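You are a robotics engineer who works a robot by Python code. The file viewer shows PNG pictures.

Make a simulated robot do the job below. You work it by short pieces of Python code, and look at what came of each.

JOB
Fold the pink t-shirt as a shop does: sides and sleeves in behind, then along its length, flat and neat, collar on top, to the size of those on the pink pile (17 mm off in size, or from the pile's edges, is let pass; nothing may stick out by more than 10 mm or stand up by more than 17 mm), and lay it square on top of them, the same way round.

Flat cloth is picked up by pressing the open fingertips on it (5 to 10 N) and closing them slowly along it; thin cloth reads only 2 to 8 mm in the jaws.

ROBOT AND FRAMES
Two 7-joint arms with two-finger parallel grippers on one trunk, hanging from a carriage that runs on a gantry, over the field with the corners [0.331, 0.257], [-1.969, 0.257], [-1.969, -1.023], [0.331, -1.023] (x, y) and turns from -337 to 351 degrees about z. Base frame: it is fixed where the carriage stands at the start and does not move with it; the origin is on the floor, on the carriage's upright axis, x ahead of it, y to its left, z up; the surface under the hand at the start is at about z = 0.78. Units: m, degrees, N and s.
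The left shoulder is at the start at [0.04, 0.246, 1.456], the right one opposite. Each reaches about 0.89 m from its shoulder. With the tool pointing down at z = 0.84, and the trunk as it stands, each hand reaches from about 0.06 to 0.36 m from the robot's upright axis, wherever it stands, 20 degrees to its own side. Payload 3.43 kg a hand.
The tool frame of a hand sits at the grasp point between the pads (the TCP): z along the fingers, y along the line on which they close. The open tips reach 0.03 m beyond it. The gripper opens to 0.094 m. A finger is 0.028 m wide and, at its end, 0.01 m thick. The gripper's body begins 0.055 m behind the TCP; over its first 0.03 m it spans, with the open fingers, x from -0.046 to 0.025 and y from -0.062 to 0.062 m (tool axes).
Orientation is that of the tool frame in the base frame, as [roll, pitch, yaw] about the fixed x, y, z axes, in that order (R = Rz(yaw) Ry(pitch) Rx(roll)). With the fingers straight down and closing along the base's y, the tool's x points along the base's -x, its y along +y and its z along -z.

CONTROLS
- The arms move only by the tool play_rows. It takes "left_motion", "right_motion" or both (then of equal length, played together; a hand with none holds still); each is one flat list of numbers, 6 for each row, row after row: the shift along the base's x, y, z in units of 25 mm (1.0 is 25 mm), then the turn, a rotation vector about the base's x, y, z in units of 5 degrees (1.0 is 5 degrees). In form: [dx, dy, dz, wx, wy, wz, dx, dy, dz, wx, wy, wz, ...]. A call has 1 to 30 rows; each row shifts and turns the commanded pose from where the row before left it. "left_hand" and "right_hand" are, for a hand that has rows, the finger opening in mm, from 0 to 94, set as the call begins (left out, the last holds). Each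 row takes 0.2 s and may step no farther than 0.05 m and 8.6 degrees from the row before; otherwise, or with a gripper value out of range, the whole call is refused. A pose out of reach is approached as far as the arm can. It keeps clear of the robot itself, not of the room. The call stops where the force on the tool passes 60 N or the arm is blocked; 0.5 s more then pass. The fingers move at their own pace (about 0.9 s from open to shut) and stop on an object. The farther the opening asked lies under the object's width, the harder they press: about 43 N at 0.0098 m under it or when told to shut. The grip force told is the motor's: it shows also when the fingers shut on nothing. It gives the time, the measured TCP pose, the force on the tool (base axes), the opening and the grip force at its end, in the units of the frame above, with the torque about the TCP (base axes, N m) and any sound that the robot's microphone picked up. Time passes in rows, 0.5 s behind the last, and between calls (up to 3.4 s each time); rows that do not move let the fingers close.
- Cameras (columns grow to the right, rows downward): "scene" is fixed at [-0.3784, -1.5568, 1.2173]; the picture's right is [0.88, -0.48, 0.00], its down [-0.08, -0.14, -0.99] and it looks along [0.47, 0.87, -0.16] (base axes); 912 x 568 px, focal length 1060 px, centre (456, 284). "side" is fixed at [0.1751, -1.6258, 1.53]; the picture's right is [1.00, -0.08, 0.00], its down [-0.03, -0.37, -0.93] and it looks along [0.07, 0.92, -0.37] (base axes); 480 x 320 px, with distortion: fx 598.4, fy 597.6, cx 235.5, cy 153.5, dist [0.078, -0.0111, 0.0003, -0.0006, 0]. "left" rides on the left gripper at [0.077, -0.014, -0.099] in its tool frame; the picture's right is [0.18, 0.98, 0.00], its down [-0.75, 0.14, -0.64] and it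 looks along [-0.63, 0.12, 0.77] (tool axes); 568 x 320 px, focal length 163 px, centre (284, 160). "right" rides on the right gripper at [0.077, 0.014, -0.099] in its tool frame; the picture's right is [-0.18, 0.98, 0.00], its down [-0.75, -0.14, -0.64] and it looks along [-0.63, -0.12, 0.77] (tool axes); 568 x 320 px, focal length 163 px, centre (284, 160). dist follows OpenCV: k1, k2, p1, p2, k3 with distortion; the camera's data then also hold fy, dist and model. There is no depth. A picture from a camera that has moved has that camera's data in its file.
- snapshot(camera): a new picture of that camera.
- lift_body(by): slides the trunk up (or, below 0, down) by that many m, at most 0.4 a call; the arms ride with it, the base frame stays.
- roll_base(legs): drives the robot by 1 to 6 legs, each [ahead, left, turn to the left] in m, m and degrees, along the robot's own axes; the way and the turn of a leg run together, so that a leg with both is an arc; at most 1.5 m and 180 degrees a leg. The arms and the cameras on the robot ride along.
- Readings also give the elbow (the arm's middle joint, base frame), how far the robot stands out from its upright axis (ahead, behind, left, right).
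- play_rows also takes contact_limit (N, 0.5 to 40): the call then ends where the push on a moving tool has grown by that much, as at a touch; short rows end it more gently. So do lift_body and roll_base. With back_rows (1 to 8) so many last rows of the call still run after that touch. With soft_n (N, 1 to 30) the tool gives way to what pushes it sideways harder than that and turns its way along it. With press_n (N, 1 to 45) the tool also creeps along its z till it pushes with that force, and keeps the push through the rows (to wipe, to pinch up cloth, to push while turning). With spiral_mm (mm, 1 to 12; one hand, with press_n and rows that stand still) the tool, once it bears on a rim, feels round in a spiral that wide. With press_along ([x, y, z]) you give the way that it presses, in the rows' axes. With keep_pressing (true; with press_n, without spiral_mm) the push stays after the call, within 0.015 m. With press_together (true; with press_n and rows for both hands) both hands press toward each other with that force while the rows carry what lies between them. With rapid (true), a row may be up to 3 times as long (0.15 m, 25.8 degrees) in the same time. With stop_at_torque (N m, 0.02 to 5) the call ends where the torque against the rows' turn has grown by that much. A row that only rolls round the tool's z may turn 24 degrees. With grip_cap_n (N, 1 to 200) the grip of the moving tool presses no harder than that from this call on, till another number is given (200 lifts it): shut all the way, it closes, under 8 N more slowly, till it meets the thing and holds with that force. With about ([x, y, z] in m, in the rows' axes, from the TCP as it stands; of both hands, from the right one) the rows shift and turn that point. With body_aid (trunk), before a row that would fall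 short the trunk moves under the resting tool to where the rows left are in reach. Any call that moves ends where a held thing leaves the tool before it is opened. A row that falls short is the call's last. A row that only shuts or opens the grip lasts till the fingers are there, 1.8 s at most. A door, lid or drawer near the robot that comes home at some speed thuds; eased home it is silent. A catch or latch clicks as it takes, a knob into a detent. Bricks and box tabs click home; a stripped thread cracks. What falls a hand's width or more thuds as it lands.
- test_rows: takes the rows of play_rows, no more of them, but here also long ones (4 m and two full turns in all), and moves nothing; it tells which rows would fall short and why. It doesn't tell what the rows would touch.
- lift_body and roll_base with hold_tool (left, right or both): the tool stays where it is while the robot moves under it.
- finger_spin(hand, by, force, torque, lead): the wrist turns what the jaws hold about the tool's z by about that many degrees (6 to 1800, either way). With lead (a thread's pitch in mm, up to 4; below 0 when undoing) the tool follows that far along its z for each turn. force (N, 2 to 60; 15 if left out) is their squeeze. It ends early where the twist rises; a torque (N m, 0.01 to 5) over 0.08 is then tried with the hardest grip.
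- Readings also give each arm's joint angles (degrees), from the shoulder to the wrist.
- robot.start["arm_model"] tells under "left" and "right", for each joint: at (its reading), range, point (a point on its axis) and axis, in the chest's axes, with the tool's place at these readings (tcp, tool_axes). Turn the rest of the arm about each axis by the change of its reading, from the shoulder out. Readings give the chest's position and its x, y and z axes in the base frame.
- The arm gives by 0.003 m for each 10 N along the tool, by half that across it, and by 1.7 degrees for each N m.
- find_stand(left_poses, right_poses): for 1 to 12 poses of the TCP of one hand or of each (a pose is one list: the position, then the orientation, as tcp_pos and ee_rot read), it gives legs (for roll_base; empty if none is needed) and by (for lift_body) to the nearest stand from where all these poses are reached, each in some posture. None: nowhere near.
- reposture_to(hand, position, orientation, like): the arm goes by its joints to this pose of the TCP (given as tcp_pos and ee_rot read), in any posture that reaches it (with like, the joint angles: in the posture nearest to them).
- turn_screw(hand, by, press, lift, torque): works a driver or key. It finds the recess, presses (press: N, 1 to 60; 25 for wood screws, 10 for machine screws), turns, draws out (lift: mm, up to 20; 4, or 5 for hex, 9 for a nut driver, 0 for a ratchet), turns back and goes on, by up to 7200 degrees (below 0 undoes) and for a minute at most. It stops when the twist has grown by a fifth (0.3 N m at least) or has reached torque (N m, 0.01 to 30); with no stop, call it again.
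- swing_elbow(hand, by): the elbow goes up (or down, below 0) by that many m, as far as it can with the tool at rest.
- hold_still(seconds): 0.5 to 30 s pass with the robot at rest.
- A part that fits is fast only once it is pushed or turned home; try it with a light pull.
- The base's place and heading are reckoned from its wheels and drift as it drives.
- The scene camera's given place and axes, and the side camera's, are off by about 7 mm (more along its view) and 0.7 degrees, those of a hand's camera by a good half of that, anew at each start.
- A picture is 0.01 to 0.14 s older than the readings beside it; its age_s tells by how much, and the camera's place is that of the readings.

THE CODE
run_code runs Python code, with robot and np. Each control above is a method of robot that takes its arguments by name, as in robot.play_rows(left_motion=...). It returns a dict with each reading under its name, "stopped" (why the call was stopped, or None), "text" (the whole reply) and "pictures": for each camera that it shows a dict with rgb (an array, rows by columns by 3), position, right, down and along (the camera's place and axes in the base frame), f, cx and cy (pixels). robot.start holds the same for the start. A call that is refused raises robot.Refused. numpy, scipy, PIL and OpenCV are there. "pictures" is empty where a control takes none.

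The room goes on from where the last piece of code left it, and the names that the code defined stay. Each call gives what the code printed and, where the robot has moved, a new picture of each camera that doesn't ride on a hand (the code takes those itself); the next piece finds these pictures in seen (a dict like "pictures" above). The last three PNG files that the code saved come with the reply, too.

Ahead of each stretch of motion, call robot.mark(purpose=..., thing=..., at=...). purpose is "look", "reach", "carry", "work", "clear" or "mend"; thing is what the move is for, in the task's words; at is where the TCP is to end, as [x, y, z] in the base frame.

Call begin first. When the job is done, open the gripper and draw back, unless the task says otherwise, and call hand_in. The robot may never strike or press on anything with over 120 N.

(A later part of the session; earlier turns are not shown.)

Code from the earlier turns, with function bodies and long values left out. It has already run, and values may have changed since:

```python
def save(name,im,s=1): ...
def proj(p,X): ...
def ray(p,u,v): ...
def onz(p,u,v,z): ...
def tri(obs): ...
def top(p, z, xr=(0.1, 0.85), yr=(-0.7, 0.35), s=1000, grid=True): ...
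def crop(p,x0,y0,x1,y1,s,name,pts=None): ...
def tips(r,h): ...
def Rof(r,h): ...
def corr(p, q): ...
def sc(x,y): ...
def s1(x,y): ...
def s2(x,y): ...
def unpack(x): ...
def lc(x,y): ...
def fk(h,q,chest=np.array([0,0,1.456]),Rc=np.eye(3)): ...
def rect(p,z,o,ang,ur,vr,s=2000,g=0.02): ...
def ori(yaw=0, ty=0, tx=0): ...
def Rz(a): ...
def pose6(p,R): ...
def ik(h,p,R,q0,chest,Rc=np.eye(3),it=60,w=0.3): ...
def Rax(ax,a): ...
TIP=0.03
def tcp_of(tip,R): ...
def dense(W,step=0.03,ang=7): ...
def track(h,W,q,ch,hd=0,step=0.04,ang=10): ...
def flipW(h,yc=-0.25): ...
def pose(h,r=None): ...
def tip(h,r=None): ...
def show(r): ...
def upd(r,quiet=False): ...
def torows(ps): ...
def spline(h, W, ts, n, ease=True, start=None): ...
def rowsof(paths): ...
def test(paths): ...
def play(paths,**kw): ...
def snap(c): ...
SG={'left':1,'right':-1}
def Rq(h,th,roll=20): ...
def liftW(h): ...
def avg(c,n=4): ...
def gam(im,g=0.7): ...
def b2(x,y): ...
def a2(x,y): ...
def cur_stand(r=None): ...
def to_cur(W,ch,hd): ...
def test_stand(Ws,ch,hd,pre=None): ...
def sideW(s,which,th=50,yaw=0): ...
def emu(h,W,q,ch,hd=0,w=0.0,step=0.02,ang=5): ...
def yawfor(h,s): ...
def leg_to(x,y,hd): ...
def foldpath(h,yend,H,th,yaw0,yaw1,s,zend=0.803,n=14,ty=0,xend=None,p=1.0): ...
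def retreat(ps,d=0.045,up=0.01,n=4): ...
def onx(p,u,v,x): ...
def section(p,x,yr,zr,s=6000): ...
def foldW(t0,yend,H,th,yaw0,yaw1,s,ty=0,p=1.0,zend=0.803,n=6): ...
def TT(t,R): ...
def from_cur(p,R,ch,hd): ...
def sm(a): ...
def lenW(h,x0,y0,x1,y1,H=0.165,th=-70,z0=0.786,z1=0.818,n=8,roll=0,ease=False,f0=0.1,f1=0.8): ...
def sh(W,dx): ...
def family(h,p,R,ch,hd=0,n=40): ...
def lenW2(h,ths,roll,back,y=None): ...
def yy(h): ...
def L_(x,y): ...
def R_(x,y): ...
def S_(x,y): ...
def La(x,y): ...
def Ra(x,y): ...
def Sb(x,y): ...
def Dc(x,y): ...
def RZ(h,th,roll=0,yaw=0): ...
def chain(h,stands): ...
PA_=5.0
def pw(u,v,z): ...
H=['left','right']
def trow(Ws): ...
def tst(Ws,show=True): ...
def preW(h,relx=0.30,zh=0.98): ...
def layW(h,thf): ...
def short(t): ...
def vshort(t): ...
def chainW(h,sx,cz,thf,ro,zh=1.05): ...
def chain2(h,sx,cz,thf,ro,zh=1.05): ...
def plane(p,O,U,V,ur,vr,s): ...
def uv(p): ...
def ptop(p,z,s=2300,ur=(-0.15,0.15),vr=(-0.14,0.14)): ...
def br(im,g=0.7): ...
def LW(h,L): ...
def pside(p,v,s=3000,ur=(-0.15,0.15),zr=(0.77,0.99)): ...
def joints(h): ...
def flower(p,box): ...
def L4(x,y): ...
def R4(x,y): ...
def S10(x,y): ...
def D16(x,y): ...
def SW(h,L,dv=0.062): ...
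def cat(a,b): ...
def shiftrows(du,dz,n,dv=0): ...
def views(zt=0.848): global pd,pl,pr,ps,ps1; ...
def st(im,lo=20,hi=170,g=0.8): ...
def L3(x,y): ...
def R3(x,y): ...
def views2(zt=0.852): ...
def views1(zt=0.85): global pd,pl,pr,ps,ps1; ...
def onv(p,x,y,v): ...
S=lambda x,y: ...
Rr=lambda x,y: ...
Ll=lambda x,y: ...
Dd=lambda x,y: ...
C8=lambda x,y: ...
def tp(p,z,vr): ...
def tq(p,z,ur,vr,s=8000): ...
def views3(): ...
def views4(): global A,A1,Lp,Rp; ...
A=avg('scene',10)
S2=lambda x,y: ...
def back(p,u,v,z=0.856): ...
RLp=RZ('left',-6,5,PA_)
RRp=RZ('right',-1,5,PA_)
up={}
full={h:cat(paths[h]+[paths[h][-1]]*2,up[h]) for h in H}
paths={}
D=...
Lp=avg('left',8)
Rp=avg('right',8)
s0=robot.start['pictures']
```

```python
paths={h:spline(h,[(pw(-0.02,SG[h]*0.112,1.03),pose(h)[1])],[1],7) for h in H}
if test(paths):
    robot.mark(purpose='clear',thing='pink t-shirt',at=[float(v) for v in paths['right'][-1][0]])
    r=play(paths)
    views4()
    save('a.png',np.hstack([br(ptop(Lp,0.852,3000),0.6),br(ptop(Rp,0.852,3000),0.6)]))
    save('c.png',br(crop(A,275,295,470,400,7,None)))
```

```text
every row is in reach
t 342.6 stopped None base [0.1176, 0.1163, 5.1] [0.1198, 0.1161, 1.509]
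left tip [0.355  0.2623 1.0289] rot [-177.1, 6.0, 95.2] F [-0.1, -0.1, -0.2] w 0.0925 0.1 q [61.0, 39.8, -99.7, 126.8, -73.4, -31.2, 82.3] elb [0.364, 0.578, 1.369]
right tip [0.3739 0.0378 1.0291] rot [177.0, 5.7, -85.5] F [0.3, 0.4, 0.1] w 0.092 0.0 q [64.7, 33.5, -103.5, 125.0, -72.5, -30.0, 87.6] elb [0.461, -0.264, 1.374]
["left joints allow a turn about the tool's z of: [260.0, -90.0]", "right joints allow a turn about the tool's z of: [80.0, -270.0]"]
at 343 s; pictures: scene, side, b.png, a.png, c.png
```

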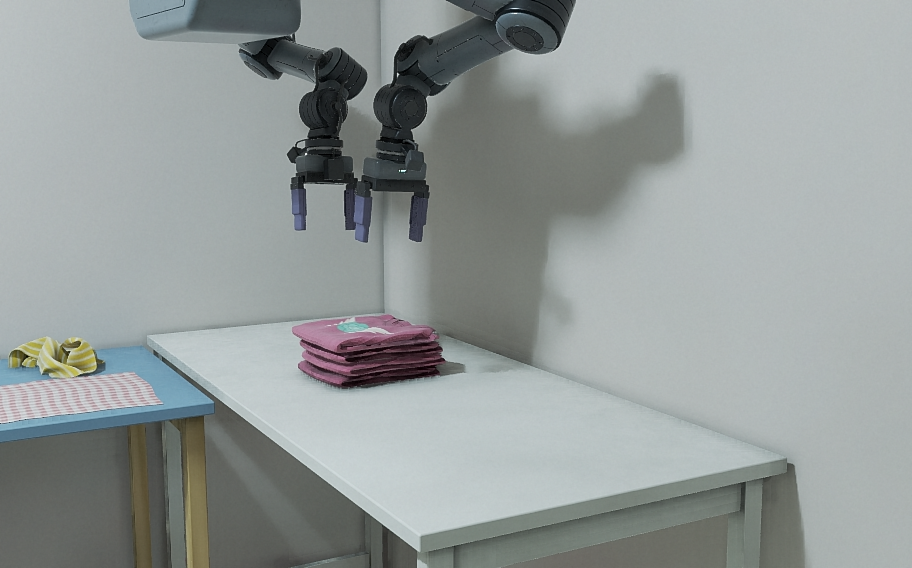

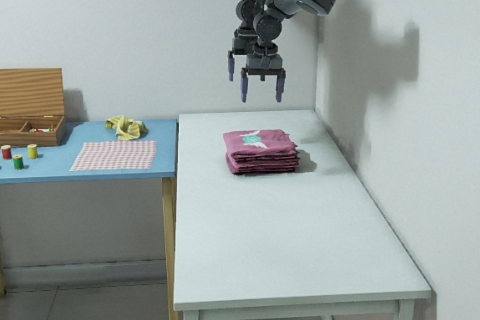

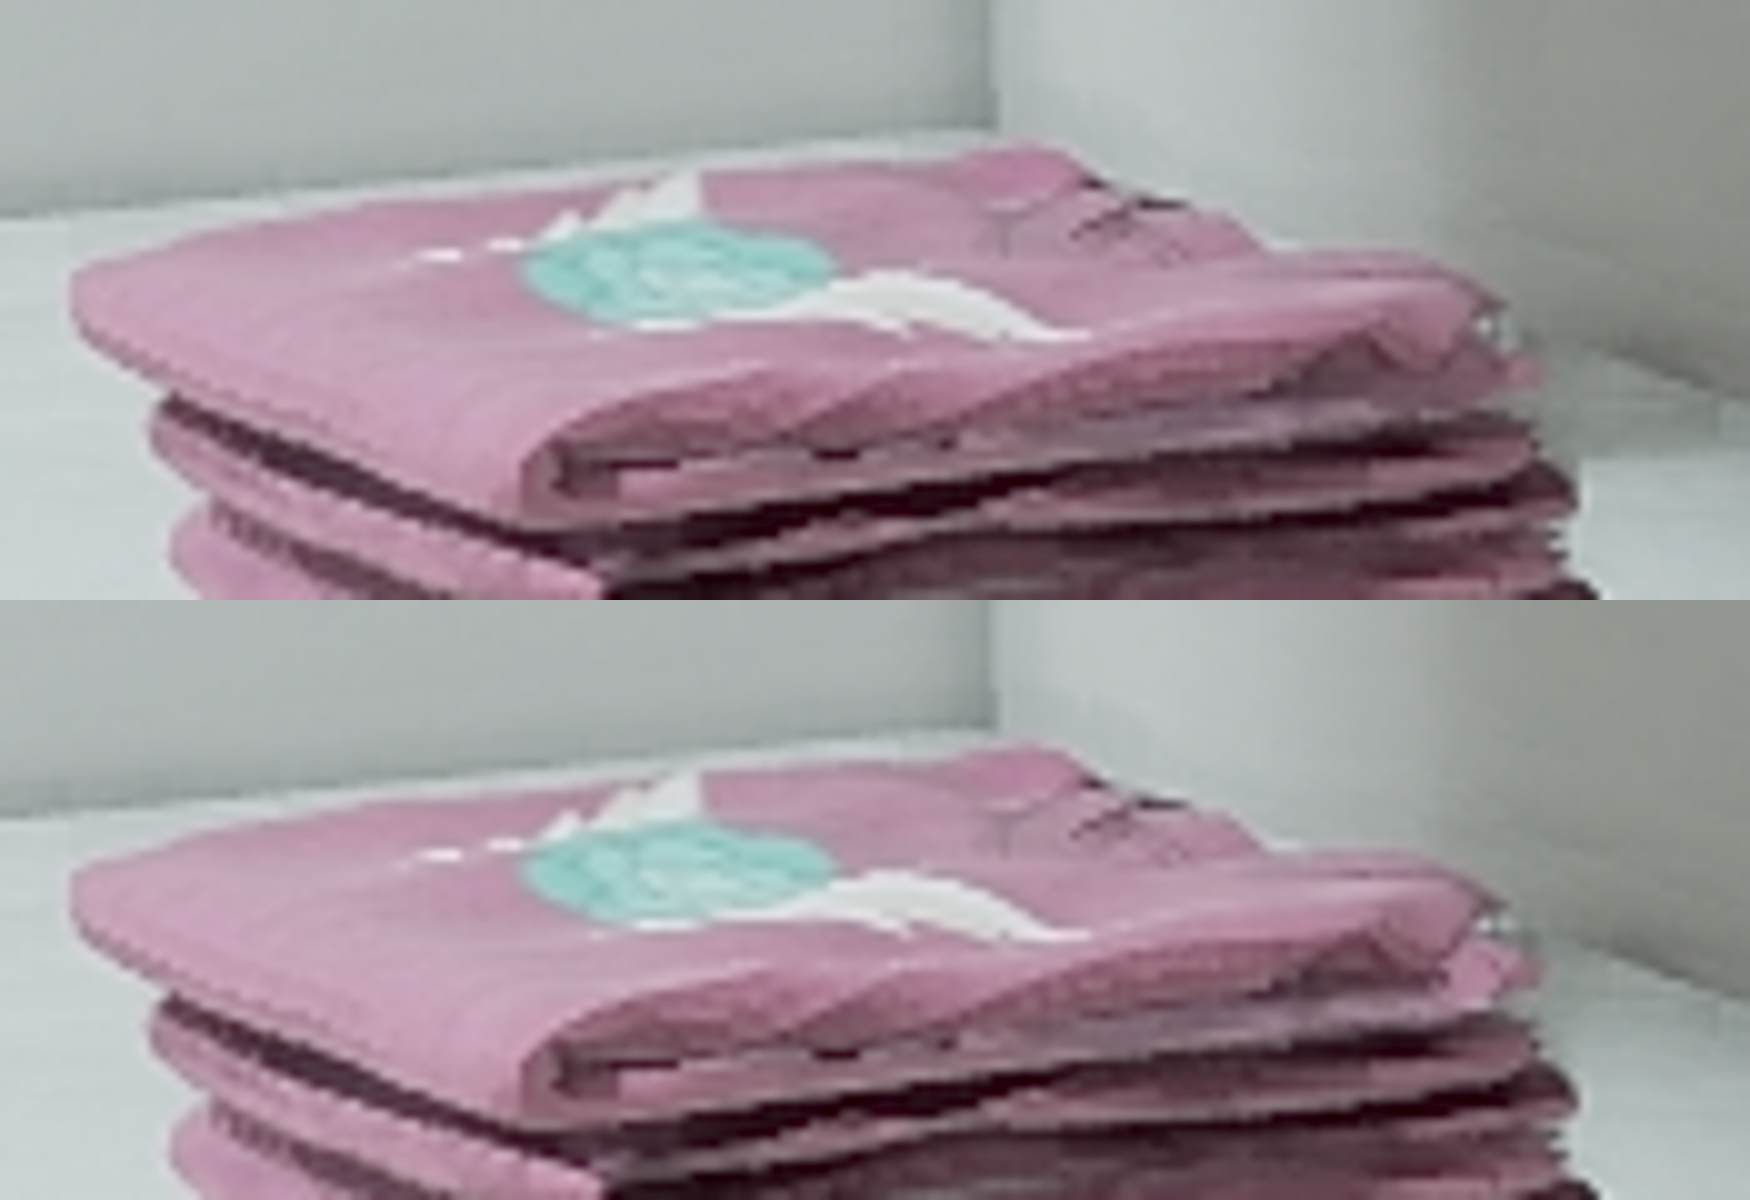

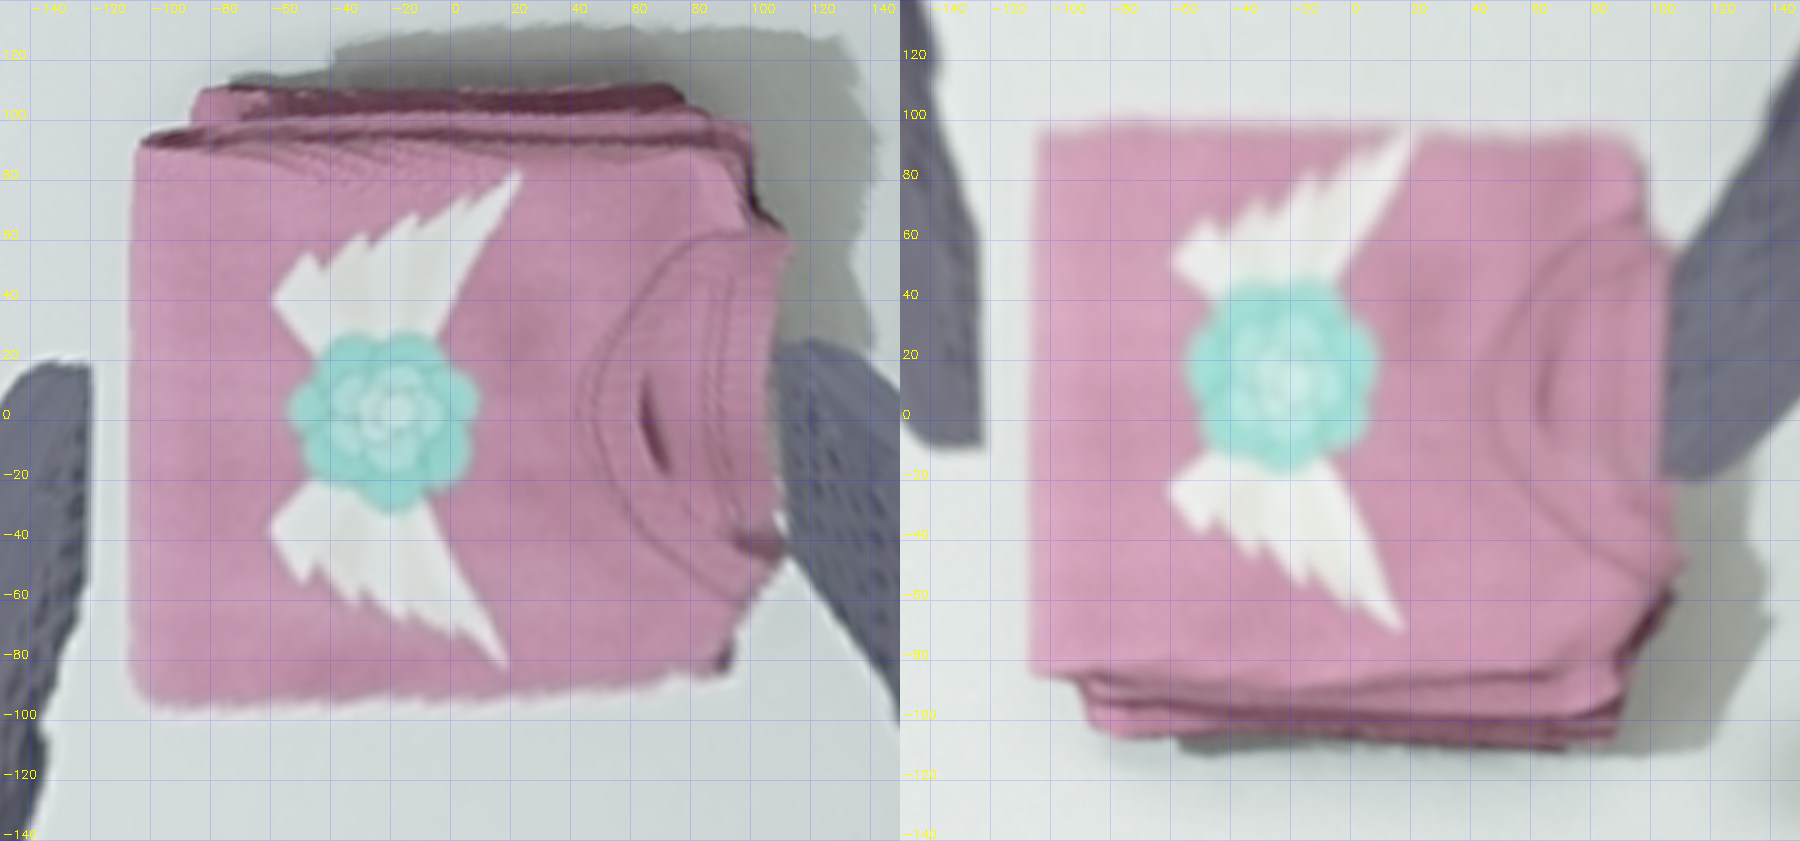

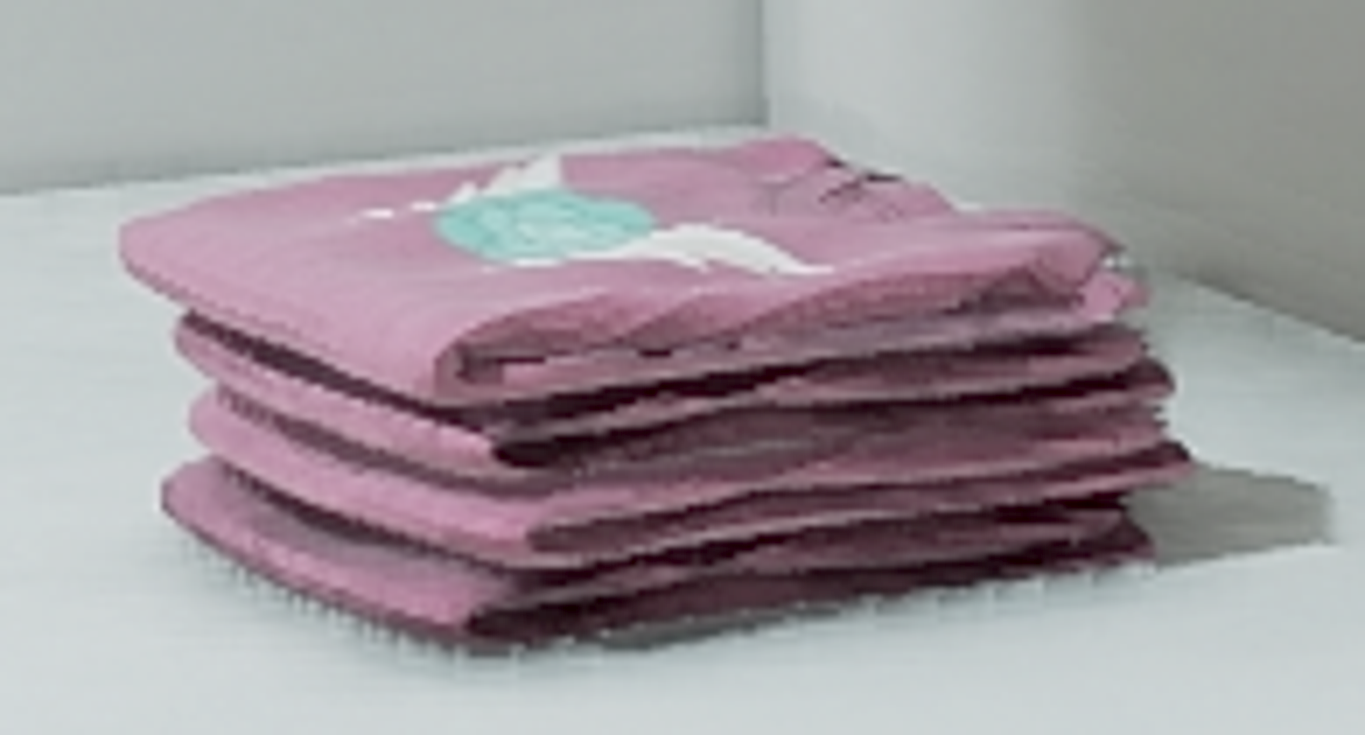

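Request:
hand_in()

```text
Handed in.
```

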